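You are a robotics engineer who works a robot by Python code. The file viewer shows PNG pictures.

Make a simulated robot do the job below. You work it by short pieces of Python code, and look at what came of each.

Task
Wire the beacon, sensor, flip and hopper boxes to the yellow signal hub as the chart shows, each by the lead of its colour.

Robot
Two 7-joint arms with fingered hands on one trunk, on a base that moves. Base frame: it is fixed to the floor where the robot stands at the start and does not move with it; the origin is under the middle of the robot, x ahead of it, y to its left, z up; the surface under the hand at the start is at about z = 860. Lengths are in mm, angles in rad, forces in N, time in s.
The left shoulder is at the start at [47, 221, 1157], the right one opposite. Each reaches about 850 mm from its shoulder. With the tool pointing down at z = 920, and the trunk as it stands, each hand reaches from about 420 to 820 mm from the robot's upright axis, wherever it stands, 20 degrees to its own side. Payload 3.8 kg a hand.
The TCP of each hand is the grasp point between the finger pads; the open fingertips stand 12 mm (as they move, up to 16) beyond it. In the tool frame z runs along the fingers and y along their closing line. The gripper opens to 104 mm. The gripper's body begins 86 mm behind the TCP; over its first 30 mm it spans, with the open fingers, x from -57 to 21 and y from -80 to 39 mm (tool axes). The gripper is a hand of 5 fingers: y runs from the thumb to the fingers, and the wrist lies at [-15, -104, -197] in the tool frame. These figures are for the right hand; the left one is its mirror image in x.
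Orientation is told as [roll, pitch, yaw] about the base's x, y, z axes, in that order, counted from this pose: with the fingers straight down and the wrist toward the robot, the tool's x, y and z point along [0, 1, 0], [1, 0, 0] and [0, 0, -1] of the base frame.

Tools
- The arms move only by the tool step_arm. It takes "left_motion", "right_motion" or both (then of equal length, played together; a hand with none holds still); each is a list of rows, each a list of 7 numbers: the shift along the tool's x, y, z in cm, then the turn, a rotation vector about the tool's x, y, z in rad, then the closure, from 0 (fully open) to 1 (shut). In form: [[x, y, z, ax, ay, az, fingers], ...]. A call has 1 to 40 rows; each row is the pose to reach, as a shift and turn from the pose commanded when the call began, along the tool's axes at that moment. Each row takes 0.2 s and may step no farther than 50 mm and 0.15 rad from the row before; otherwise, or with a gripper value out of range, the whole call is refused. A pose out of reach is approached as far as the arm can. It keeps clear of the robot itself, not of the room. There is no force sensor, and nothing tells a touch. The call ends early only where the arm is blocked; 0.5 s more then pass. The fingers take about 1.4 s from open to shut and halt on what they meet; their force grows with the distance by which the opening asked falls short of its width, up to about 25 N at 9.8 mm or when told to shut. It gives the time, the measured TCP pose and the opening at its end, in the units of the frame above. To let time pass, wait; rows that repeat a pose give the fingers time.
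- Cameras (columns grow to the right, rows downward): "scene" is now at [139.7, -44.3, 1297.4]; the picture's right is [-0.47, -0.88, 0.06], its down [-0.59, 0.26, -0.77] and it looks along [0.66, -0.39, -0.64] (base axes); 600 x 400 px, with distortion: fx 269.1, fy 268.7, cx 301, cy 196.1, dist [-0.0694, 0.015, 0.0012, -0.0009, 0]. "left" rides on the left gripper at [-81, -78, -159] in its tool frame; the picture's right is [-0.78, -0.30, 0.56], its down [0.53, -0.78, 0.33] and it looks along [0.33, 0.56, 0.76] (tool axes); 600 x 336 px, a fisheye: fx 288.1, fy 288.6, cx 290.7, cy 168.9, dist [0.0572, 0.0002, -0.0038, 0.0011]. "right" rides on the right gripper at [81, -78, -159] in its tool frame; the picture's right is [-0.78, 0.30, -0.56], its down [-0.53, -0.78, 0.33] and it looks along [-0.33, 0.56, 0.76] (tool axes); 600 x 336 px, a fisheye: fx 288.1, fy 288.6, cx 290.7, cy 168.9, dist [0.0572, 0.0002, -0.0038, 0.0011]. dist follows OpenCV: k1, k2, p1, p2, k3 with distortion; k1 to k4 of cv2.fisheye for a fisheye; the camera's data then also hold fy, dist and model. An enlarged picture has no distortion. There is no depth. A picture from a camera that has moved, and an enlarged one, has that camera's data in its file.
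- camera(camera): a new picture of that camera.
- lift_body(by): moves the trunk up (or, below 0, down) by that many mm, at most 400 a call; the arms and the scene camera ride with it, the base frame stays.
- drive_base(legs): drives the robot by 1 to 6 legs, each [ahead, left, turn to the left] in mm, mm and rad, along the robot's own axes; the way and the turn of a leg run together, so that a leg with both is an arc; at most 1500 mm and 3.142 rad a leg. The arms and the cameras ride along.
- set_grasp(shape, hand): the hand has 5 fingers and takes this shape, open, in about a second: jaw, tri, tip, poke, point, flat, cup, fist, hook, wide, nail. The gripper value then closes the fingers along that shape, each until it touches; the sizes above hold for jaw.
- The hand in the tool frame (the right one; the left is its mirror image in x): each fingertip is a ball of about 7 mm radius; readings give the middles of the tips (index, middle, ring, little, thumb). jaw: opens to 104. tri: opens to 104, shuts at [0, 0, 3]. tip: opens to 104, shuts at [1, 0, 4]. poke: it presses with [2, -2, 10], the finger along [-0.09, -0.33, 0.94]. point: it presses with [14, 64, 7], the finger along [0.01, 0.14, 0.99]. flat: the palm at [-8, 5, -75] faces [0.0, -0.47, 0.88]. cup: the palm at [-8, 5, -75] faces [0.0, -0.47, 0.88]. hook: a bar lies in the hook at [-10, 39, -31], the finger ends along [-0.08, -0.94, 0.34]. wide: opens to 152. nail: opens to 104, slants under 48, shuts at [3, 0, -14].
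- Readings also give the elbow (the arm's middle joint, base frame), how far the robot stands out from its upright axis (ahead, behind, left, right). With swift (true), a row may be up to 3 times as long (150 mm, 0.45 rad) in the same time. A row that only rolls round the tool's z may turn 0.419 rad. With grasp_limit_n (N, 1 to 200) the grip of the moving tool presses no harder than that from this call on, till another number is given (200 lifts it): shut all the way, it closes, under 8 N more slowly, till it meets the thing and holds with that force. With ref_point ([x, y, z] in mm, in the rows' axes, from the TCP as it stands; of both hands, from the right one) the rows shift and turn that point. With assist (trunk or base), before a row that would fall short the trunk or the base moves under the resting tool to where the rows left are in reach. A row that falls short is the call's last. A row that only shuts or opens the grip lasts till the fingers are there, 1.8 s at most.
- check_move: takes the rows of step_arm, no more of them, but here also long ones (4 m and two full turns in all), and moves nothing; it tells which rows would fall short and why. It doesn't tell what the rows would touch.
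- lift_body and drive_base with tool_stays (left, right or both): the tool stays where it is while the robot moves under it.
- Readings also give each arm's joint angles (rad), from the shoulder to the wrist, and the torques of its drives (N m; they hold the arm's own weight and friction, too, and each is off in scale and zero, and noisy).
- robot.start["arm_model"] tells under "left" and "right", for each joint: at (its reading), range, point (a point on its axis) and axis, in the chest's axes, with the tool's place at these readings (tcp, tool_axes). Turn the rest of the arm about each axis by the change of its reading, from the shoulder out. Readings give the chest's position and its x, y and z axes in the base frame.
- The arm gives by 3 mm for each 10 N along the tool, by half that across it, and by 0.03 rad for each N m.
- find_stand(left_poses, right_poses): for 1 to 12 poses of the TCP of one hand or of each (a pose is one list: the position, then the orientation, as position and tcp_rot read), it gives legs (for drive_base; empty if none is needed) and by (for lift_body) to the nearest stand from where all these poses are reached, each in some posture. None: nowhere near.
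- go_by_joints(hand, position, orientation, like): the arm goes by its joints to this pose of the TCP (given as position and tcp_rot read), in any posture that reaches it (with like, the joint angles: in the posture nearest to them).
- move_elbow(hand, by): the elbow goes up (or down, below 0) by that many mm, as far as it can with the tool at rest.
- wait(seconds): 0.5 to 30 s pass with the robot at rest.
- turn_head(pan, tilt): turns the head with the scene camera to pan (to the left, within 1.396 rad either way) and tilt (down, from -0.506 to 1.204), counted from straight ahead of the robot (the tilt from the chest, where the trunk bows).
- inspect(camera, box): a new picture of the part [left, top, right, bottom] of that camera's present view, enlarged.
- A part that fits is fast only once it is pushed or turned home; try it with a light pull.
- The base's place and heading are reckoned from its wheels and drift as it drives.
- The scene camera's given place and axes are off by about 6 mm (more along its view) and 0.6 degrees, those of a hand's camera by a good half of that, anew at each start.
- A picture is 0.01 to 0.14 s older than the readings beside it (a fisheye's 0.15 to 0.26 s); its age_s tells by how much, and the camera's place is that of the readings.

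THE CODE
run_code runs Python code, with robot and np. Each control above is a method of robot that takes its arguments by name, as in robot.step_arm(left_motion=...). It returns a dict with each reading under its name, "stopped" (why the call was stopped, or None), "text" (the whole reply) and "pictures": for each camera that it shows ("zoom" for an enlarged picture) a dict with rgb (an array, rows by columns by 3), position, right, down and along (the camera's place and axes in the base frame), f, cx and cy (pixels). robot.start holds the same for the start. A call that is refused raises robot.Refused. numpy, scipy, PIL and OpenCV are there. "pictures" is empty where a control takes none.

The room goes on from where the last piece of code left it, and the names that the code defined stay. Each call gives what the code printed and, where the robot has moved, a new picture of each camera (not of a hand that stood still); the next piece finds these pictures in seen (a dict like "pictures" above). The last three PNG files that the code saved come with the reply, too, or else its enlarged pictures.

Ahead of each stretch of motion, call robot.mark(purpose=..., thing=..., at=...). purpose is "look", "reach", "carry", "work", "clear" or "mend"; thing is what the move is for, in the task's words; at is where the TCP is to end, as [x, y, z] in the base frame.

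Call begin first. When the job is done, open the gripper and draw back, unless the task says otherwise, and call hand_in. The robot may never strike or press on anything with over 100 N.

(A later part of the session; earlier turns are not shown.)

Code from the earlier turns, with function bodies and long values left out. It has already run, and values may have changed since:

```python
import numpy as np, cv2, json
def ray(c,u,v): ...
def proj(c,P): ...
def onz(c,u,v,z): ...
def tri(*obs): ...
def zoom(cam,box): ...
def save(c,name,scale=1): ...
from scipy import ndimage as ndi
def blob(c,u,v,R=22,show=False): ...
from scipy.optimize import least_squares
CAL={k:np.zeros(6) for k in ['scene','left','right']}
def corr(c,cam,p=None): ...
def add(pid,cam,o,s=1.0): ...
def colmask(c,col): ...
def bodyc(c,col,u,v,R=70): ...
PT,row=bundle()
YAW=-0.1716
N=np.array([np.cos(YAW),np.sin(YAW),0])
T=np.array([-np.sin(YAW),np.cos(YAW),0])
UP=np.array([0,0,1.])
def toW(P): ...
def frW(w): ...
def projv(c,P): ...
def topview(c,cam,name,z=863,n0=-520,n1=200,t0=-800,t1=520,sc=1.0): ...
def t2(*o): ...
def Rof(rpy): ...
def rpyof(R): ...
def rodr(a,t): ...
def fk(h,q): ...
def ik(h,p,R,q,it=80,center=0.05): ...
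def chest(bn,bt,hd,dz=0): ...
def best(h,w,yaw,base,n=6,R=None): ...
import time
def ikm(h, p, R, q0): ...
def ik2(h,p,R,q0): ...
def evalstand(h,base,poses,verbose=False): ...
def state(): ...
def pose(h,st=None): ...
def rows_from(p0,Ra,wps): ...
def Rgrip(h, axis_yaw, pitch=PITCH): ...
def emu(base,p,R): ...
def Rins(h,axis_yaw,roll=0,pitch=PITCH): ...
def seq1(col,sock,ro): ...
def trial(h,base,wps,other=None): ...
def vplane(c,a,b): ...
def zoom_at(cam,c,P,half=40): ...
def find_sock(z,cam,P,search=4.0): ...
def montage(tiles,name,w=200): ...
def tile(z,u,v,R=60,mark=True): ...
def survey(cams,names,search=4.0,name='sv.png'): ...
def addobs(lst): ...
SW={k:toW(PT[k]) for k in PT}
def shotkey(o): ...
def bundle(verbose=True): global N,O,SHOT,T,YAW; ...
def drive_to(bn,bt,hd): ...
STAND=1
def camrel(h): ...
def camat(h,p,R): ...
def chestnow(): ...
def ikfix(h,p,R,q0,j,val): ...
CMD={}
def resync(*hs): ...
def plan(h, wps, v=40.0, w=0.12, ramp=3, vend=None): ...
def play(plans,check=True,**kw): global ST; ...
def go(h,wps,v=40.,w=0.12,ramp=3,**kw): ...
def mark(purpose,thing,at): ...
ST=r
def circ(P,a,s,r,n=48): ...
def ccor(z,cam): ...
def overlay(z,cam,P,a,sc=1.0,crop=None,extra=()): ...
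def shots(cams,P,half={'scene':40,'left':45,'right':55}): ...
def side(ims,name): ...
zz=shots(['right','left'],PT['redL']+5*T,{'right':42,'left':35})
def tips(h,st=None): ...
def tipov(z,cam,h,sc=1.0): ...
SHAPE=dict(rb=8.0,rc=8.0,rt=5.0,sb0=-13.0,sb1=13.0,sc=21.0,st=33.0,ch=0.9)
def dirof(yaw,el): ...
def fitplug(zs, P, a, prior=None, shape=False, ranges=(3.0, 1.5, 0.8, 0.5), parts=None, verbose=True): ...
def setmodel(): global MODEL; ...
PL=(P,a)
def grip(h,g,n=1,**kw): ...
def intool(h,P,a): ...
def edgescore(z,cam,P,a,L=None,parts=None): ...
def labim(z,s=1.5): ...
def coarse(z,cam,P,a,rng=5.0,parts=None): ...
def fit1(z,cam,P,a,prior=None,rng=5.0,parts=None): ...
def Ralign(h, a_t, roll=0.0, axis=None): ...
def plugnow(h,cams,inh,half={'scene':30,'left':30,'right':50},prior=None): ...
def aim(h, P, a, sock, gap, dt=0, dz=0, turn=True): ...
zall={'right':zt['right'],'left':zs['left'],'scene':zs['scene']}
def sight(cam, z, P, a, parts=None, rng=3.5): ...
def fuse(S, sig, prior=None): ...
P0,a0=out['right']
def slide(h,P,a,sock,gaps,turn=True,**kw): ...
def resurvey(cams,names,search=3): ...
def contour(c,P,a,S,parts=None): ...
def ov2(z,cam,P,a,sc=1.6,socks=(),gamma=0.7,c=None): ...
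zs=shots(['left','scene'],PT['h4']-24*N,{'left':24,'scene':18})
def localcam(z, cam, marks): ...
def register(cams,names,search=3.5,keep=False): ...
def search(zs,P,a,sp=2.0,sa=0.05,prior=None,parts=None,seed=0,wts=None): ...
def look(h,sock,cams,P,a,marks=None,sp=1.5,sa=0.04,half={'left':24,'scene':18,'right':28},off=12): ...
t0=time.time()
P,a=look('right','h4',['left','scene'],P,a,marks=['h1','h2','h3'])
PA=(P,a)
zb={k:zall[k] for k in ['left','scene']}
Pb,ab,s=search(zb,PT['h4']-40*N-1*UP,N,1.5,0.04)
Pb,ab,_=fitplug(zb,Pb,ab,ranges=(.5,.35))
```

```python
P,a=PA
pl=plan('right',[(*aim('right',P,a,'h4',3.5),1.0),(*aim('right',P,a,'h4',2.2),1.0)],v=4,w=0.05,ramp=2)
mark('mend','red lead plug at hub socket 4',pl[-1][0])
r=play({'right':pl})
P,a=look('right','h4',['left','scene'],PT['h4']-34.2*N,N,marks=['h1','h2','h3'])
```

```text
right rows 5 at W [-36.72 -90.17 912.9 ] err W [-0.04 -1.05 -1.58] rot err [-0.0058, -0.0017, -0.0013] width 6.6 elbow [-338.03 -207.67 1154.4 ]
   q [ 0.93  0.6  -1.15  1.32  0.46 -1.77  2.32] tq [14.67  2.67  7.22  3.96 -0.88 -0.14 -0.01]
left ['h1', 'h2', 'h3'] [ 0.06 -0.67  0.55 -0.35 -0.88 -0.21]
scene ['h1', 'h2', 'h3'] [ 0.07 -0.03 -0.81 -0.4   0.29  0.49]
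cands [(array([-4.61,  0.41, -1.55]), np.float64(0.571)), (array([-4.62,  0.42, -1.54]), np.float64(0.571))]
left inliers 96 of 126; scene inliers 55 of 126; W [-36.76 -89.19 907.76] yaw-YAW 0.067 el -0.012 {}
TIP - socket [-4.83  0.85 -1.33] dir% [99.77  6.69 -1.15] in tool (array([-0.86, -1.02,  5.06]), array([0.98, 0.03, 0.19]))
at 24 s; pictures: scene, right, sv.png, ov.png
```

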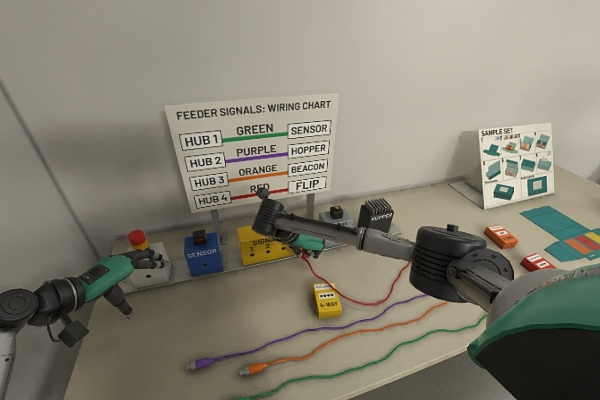

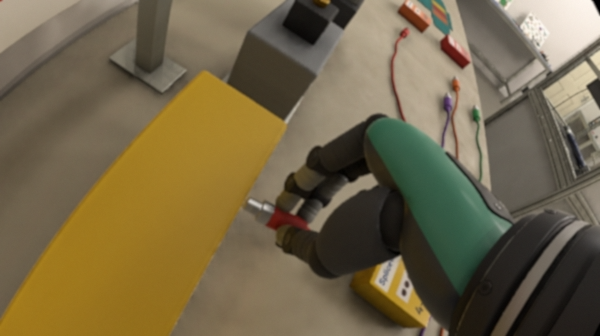

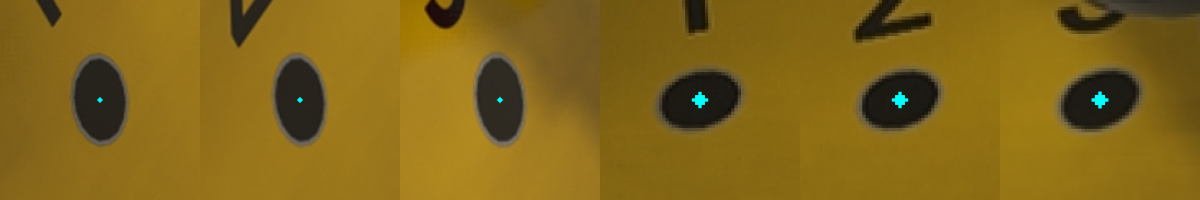

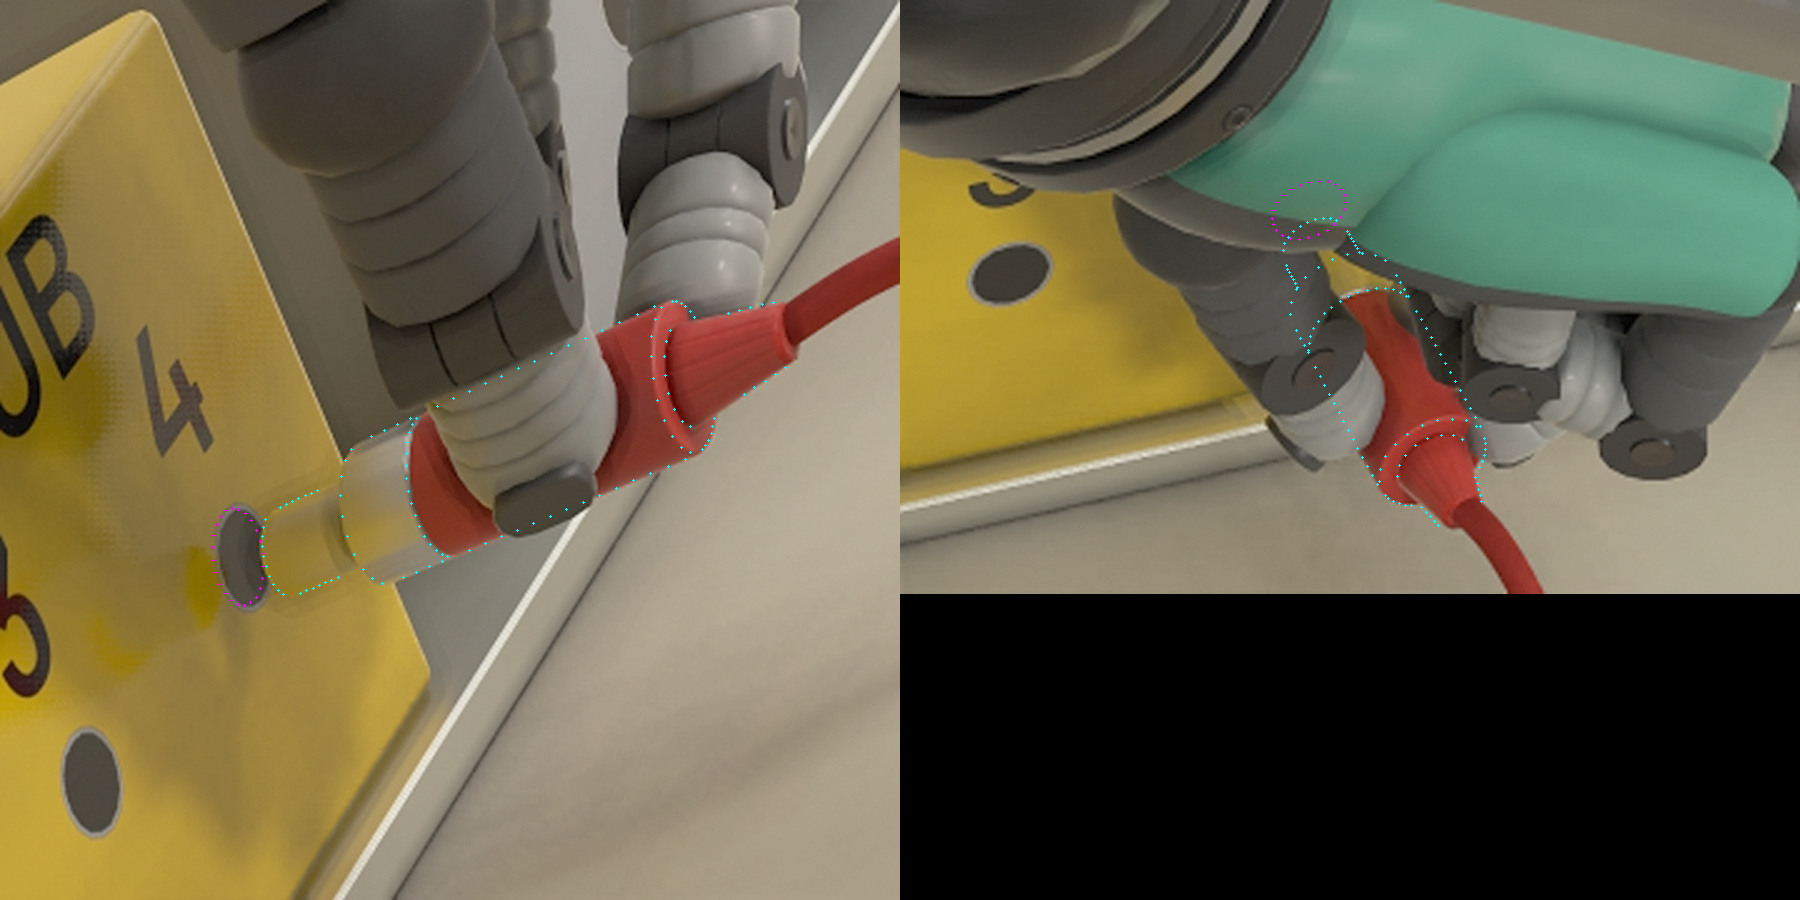

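```python
PA=(P,a)
print(ST['right_fingertips'])
for i in range(3):
    r_=robot.camera(camera='left');c=r_['pictures']['left'];print(r_.get('t'),c['position'],np.round(c['along'],4).tolist(),(('left',STAND,tuple(np.round(c['position'],1)),tuple(np.round(c['along'],4))) in SHOT))
zr=shots(['right'],P+9*a,{'right':50})
Pr,ar=fit1(zr['right'],'right',P,a,parts=['body','collar','seam','rear','cfront']);print(intool('right',Pr,ar))
side([ov2(zr['right'],'right',Pr,ar,sc=1.4),ov2(zall['right'],'right',*fit1(zall['right'],'right',P0,a0,parts=['body','collar','seam','rear','cfront']),sc=1.4)],'ov.png')
```

```text
[[8.3, 9.1, 4.5], [-9.4, 10.8, 4.2], [-25.3, -3.8, -64.9], [-37.5, -6.4, -70.0], [-1.1, -11.7, 1.8]]
None [ 541.    60.1 1078.2] [0.7579, -0.4549, -0.4676] False
None [ 541.    60.1 1078.2] [0.7579, -0.4549, -0.4676] False
None [ 541.    60.1 1078.2] [0.7579, -0.4549, -0.4676] False
right inliers 48 of 66; W [-36.24 -88.29 904.97] yaw-YAW 0.083 el 0.005 {}
(array([-0.75, -1.89,  7.91]), array([0.99, 0.01, 0.17]))
right inliers 51 of 66; W [-39.1  -85.51 905.52] yaw-YAW 0.001 el -0.009 {}
at 24 s; pictures: ov.png
```

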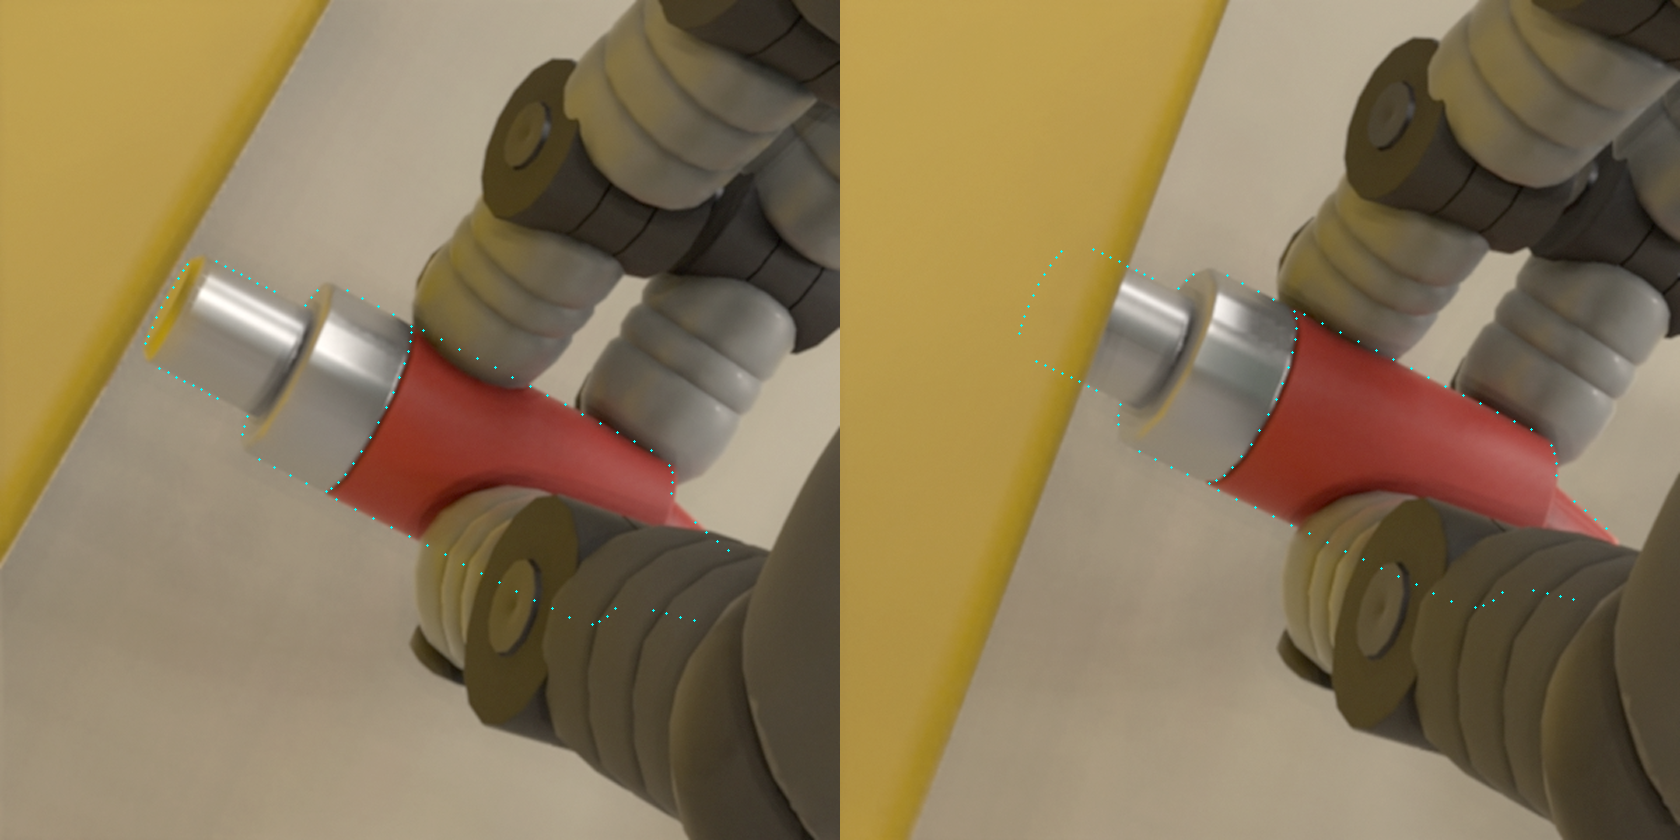

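```python
def key(z,cam): return (cam,STAND,tuple(np.round(z['position'],1)),tuple(np.round(z['along'],4)))
def look(h,sock,cams,P,a,marks=None,sp=1.5,sa=0.04,half={'left':24,'scene':18,'right':28},off=12,seeds=2):
    global ZS
    for it in range(4):
        if marks: register([c for c in cams if c!=h],marks)
        zs=shots(cams,P+off*a,{**half,h:50})
        if not marks or all(key(z,cam) in SHOT for cam,z in zs.items() if cam!=h): break
        print('(still settling)')
    ZS=zs
    c=[search(zs,P,a,sp,sa,seed=i) for i in range(seeds)];P,a,s=max(c,key=lambda x:x[2])
    print('cands',[(toW(x[0]+32*x[1])-SW[sock],round(float(x[2]),3)) for x in c])
    P,a,_=fitplug(zs,P,a,ranges=(.5,.35))
    p,R=CMD[h]
    print('TIP - socket',toW(P+32*a)-SW[sock],'dir%',np.array([N,T,UP])@a*100,'in commanded tool',R.T@(P-p),R.T@a)
    side([ov2(z,cam,P,a,sc=1.4 if len(zs)<3 else 1.1,socks=[sock]) for cam,z in zs.items()],'ov.png')
    return P,a
P,a=look('right','h4',['left','scene'],*PA,marks=['h1','h2','h3'],seeds=1)
```

```text
left ['h1', 'h2', 'h3'] [-0.1  -0.45  0.33 -0.16 -0.77 -0.21]
scene ['h1', 'h2', 'h3'] [ 0.07 -0.03 -0.79 -0.4   0.28  0.46]
cands [(array([-4.35,  1.06, -0.82]), 0.586)]
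left inliers 99 of 126; scene inliers 56 of 126; W [-36.23 -89.08 908.14] yaw-YAW 0.076 el -0.005 {}
TIP - socket [-4.32  1.25 -0.76] dir% [99.71  7.59 -0.53] in commanded tool [-0.67 -0.01  6.33] [0.98 0.02 0.18]
at 24 s; pictures: sv.png, ov.png
```

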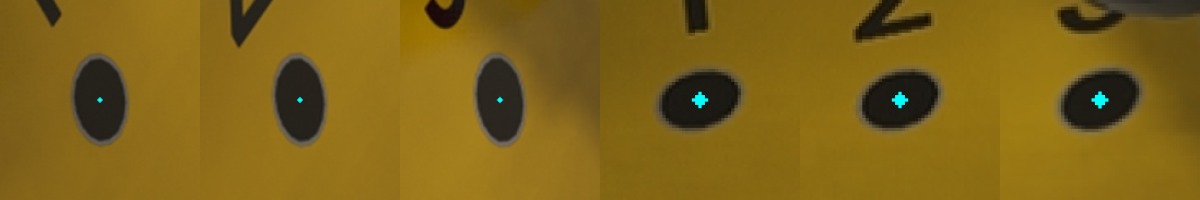

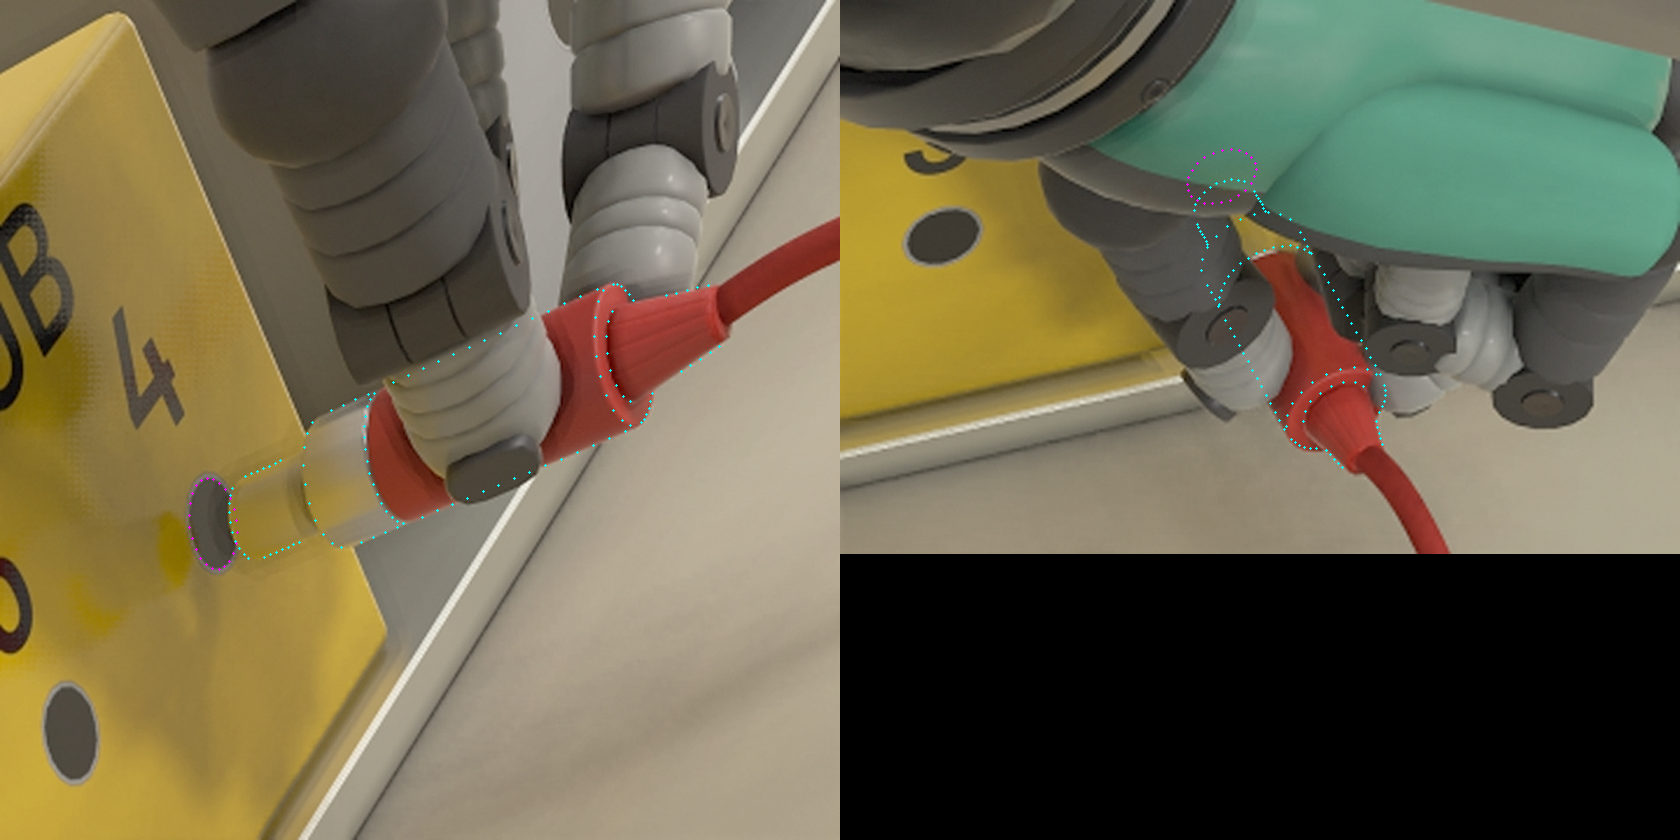

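```python
pl=plan('right',[(*aim('right',P,a,'h4',2.2),1.0)],v=3,w=0.04,ramp=1)
pl+=[pl[-1]]
r=play({'right':pl},grasp_limit_n=12);print(r['t'],r['right_fingertips'])
P,a=look('right','h4',['left','scene'],PT['h4']-34.2*N,N,marks=['h1','h2','h3'],seeds=1)
```

```text
right rows 3 at W [-34.51 -88.87 913.2 ] err W [ 0.18 -0.96 -1.86] rot err [-0.0038, 0.006, 0.0037] width 0.1 elbow [-333.79 -196.56 1154.8 ]
   q [ 0.94  0.56 -1.14  1.26  0.46 -1.8   2.36] tq [15.88  1.5   7.2   3.37 -0.68 -0.29  0.02]
25.1 [[8.9, 4.7, 2.6], [-8.3, 5.2, 3.6], [-25.4, -6.3, -56.0], [-35.8, -8.5, -62.5], [0.4, -5.0, 3.0]]
left ['h1', 'h2', 'h3'] [-0.09 -0.38  0.34 -0.26 -0.78 -0.19]
scene ['h1', 'h2', 'h3'] [ 0.08 -0.   -0.74 -0.49  0.33  0.54]
cands [(array([-1.58,  5.18,  2.05]), 0.326)]
left inliers 40 of 126; scene inliers 55 of 126; W [-33.57 -84.52 910.58] yaw-YAW 0.041 el -0.000 {}
TIP - socket [-1.59  4.7   1.86] dir% [99.92  4.12 -0.01] in commanded tool [ 0.36 -3.38  4.61] [ 0.98 -0.02  0.18]
at 25 s; pictures: scene, right, sv.png, ov.png
```

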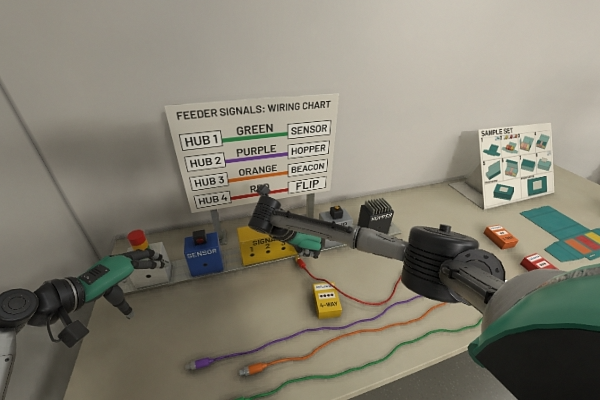

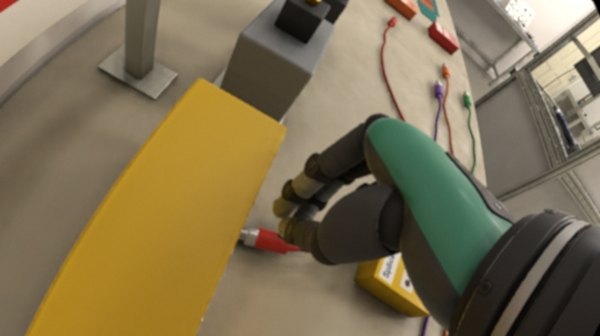

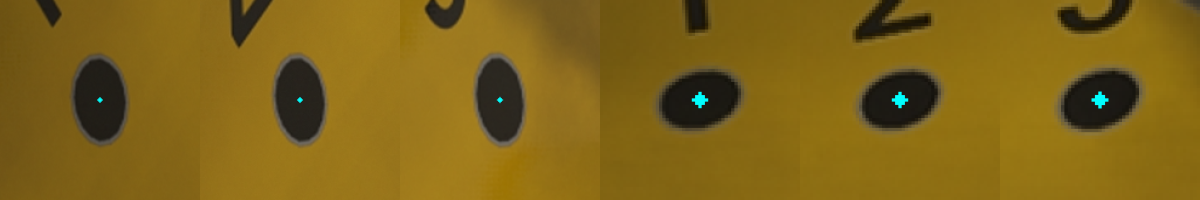

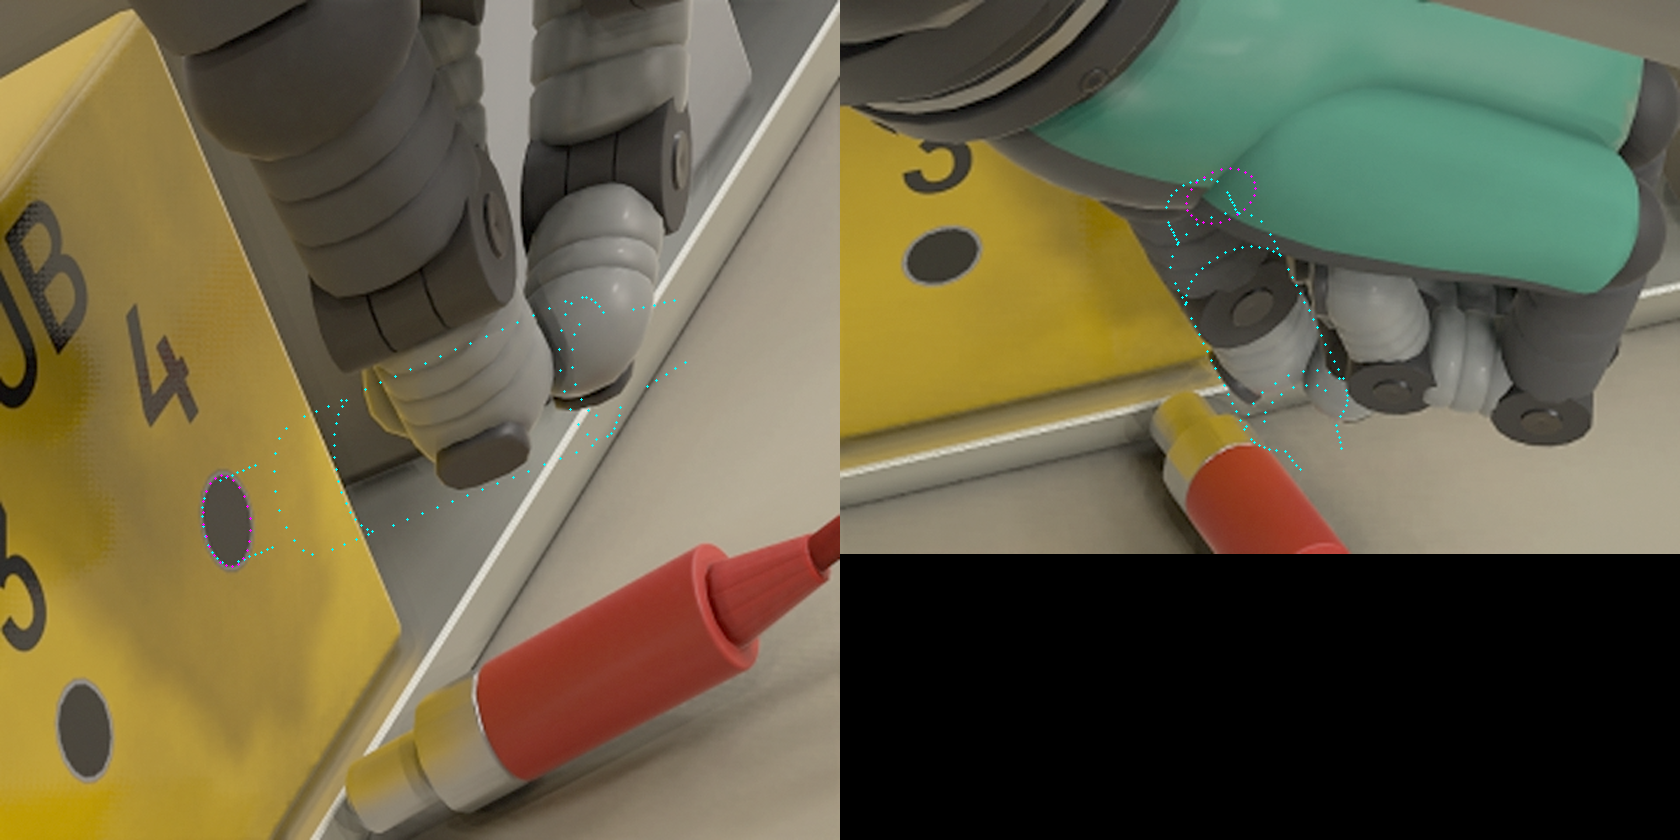

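```python
c_l=ccor(ZS['left'],'left');c_s=ccor(ZS['scene'],'scene')
zp=SW['redL'][2]
tipP=onz(c_l,365/1.4,795/1.4,zp);rearP=onz(c_l,722/1.4,608/1.4,zp);a=(tipP-rearP)/np.linalg.norm(tipP-rearP);P=rearP+13*a
print(toW(P),np.array([N,T,UP])@a)
P,a=look('right','h4',['left','scene'],P,a,marks=['h1','h2','h3'],seeds=1,off=4,half={'left':28,'scene':22})
save(zoom('scene',[250,190,480,343]),'sc.png',1.5)
```

```text
[-34.33 -89.2  871.91] [0.9  0.44 0.  ]
left ['h1', 'h2', 'h3'] [-0.04 -0.39  0.36 -0.29 -0.82 -0.34]
scene ['h1', 'h2', 'h3'] [ 0.08 -0.   -0.73 -0.5   0.32  0.57]
cands [(array([ -6.  ,  11.57, -37.56]), 0.487)]
left inliers 89 of 126; scene inliers 52 of 126; W [-36.13 -87.08 873.1 ] yaw-YAW 0.331 el -0.066 {}
TIP - socket [ -5.93  11.21 -37.72] dir% [94.36 32.46 -6.57] in commanded tool [-8.96 -0.96 41.02] [ 0.92 -0.3   0.24]
at 25 s; pictures: sv.png, ov.png, sc.png
```

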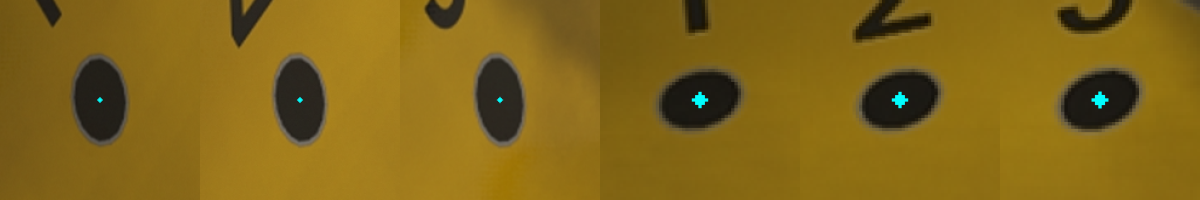

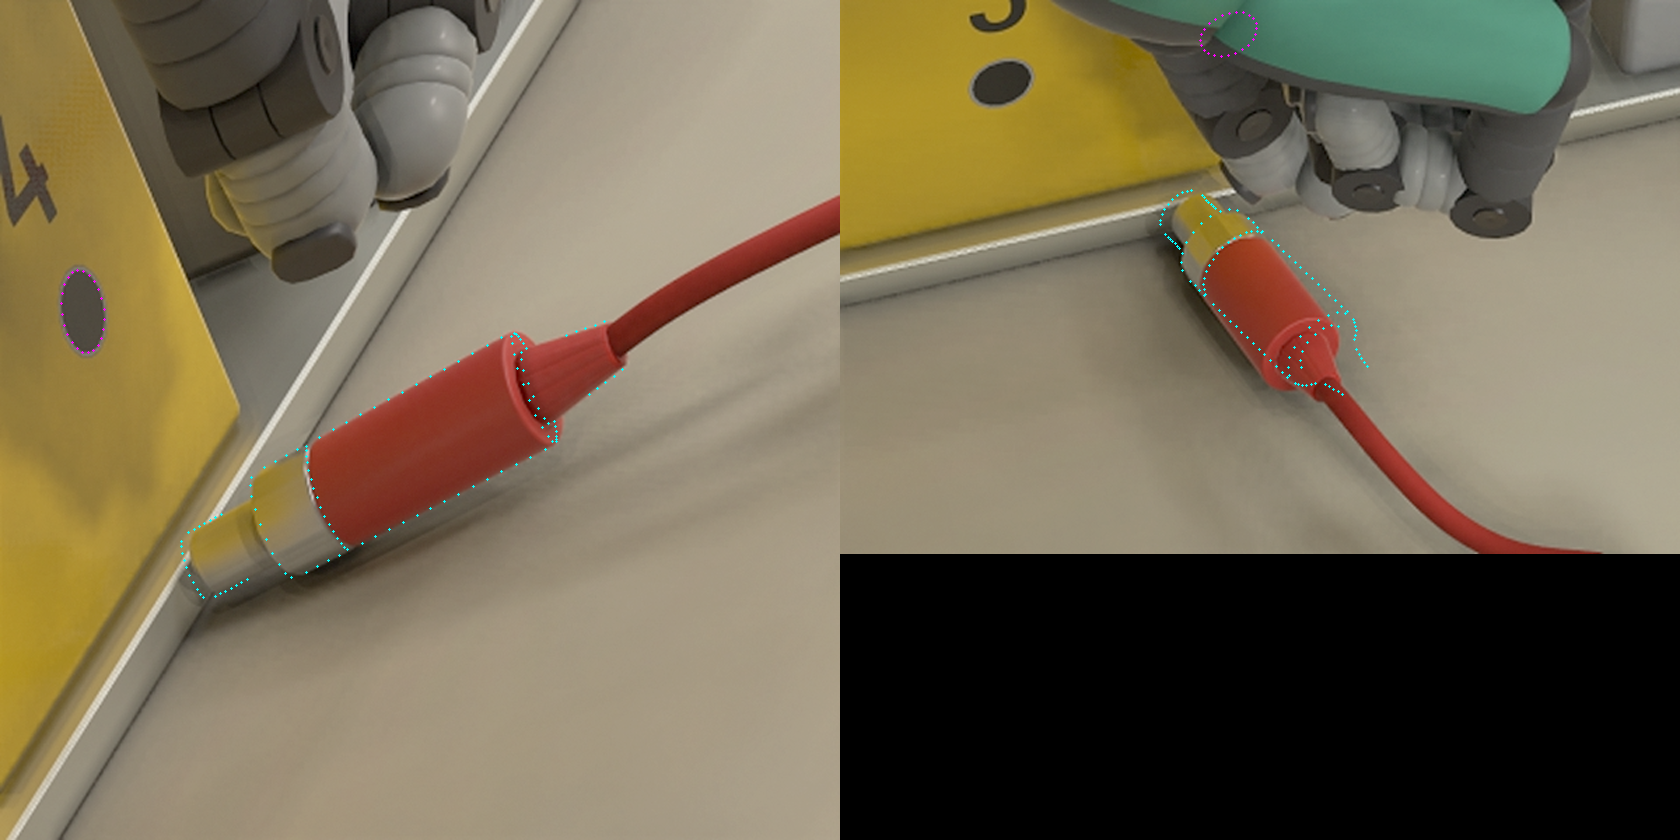

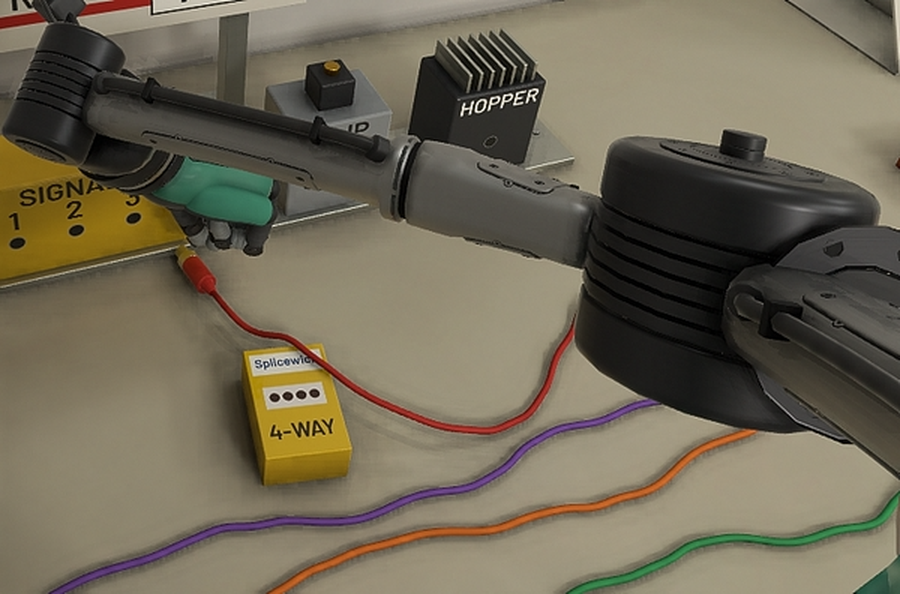

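```python
P,a=look('right','h4',['left','scene'],P+1.5*T,dirof(YAW+0.2,-0.07),marks=['h1','h2','h3'],seeds=2,off=4,half={'left':28,'scene':22})
# hand geometry, from the two still cameras
zs=shots(['left','scene'],pose('right')[0]+20*UP,{'left':45,'scene':35})
side([z['rgb'].astype(np.uint8) for z in zs.values()],'raw.png')
```

```text
left ['h1', 'h2', 'h3'] [-0.06 -0.4   0.36 -0.29 -0.8  -0.25]
scene ['h1', 'h2', 'h3'] [ 0.08  0.   -0.7  -0.5   0.32  0.56]
cands [(array([ -6.53,   8.6 , -38.62]), 0.793), (array([ -6.53,   8.61, -38.6 ]), 0.793)]
left inliers 102 of 126; scene inliers 114 of 126; W [-37.93 -84.2  874.63] yaw-YAW 0.158 el -0.144 {}
TIP - socket [ -6.65   8.7  -38.68] dir% [ 97.73  15.59 -14.32] in commanded tool [-10.39  -3.87  39.2 ] [ 0.94 -0.14  0.32]
at 25 s; pictures: sv.png, ov.png, raw.png
```

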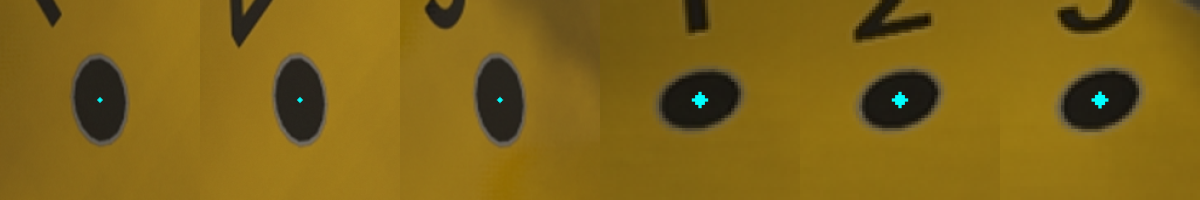

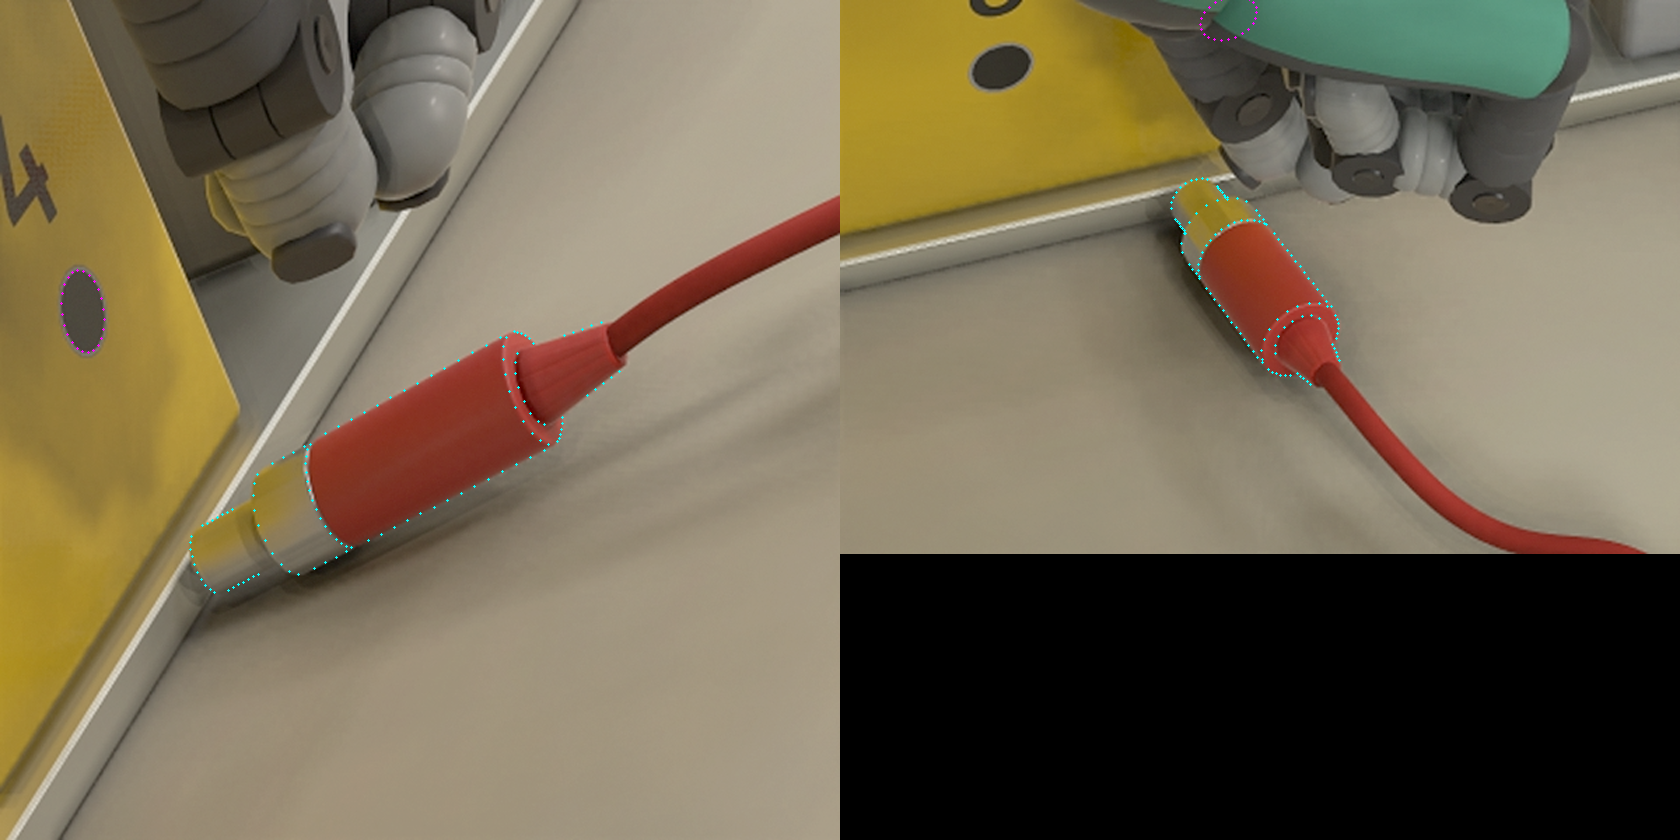

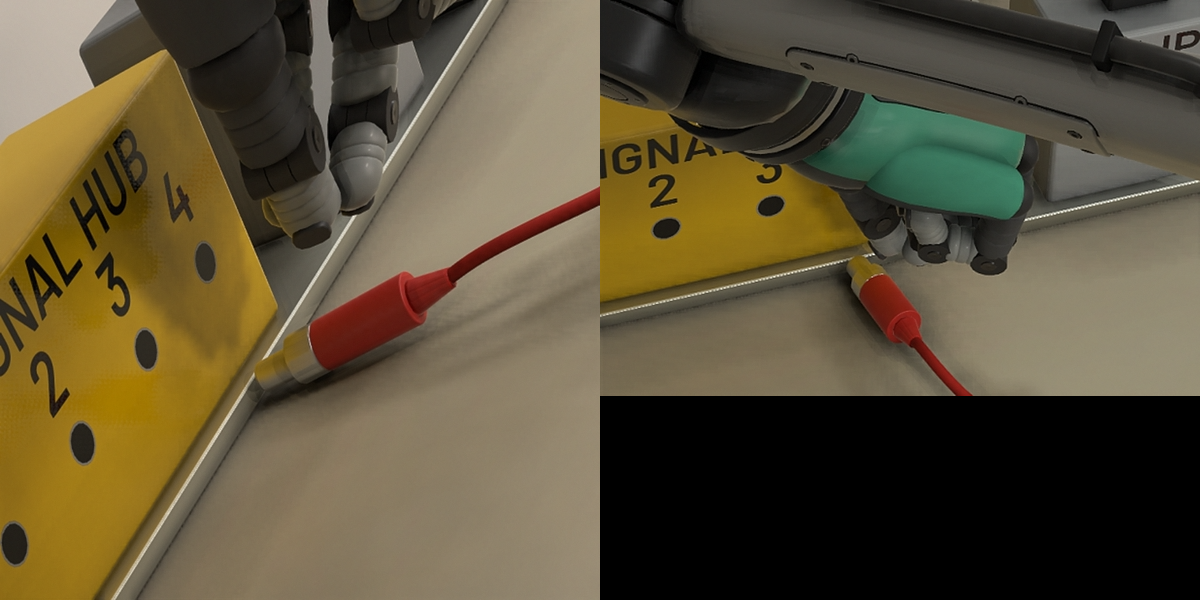

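```python
PL=(P,a)
def tipov2(z,cam,h,sc=1.5,r=7):
    c=ccor(z,cam);im=cv2.resize((255*(z['rgb']/255.)**0.7).astype(np.uint8),None,fx=sc,fy=sc,interpolation=cv2.INTER_CUBIC);p,R=CMD[h]
    for i in (0,1,4):
        Q=p+R@np.array(ST[h+'_fingertips'][i]);d=Q-c['position'];d/=np.linalg.norm(d)
        for x,y in zip(*projv(c,circ(Q,d,0,r,36))): cv2.circle(im,(int(round((x+.5)*sc)),int(round((y+.5)*sc))),1,[(255,0,0),(0,255,0),0,0,(0,255,255)][i],-1)
    return im
zs=shots(['left','scene'],CMD['right'][0],{'left':18,'scene':14})
side([tipov2(z,cam,'right') for cam,z in zs.items()],'ov.png')
print({cam:z['f']/((CMD['right'][0]-z['position'])@z['along'])*1.5 for cam,z in zs.items()})
```

```text
{'left': np.float64(8.892112058845168), 'scene': np.float64(7.81724202926061)}
at 25 s; pictures: ov.png
```

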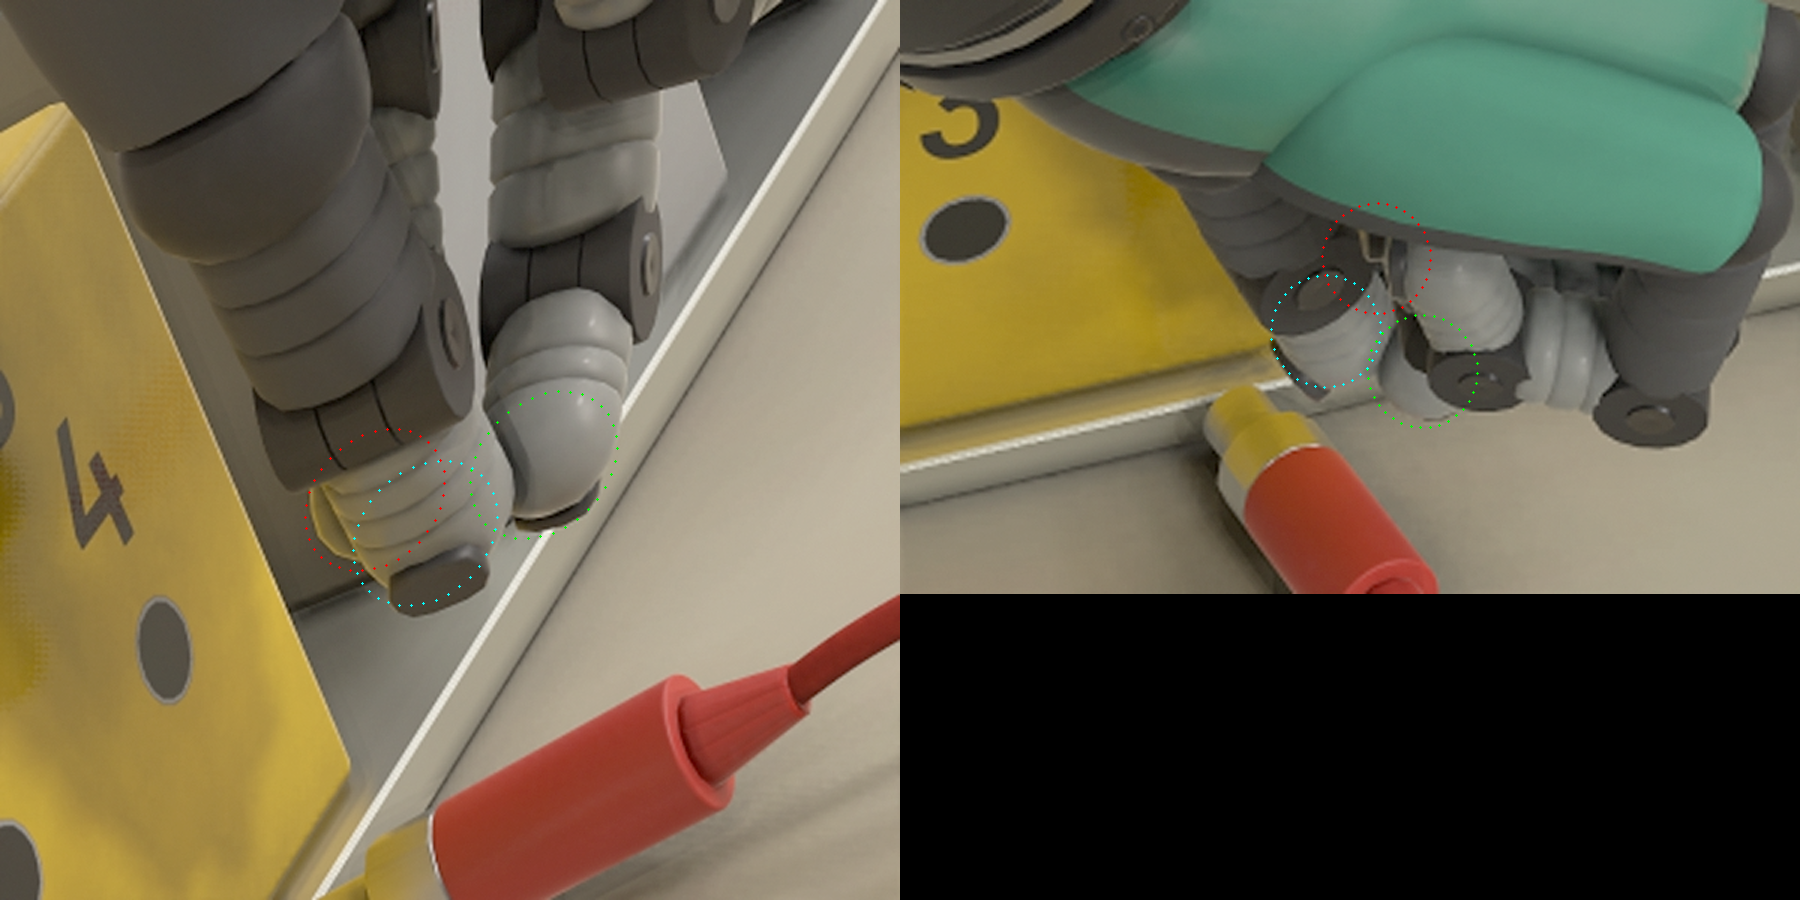

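```python
P,a=PL
yawp=np.arctan2(a[1],a[0])
Rg=Rgrip('right',yawp,pitch=-0.07)
tgt=P+0.0*a+1.0*UP
mark('mend','red lead plug, fallen before the hub',tgt)
r=go('right',[(tgt+32*UP-2*N,Rg,0.70),(tgt,Rg,0.70)],v=14,w=0.1,ramp=2)
print(r['right_fingertips'])
register(['left','scene'],['h1','h2','h3'])
zs=shots(['left','scene'],CMD['right'][0],{'left':24,'scene':18})
side([tipov2(z,cam,'right') for cam,z in zs.items()],'ov.png')
```

```text
right rows 6 at W [-36.8 -84.5 874.3] err W [ 1.13 -0.3  -1.33] rot err [0.003, 0.0005, 0.0014] width 30.1 elbow [-323.03 -156.09 1156.7 ]
   q [ 0.99  0.42 -1.17  0.95  0.52 -1.73  2.06] tq [15.37  2.11  5.7   3.91 -0.75 -0.22  0.07]
[[9.3, 21.1, 3.7], [-9.5, 22.8, 4.5], [-25.0, -6.8, -54.4], [-36.0, -7.5, -61.8], [0.0, -23.2, 2.5]]
left ['h1', 'h2', 'h3'] [-0.12 -0.37  0.39 -0.33 -0.88 -0.15]
scene ['h1', 'h2', 'h3'] [-0.01  0.27  0.85 -0.76  0.17  1.52]
at 27 s; pictures: scene, right, sv.png, ov.png
```

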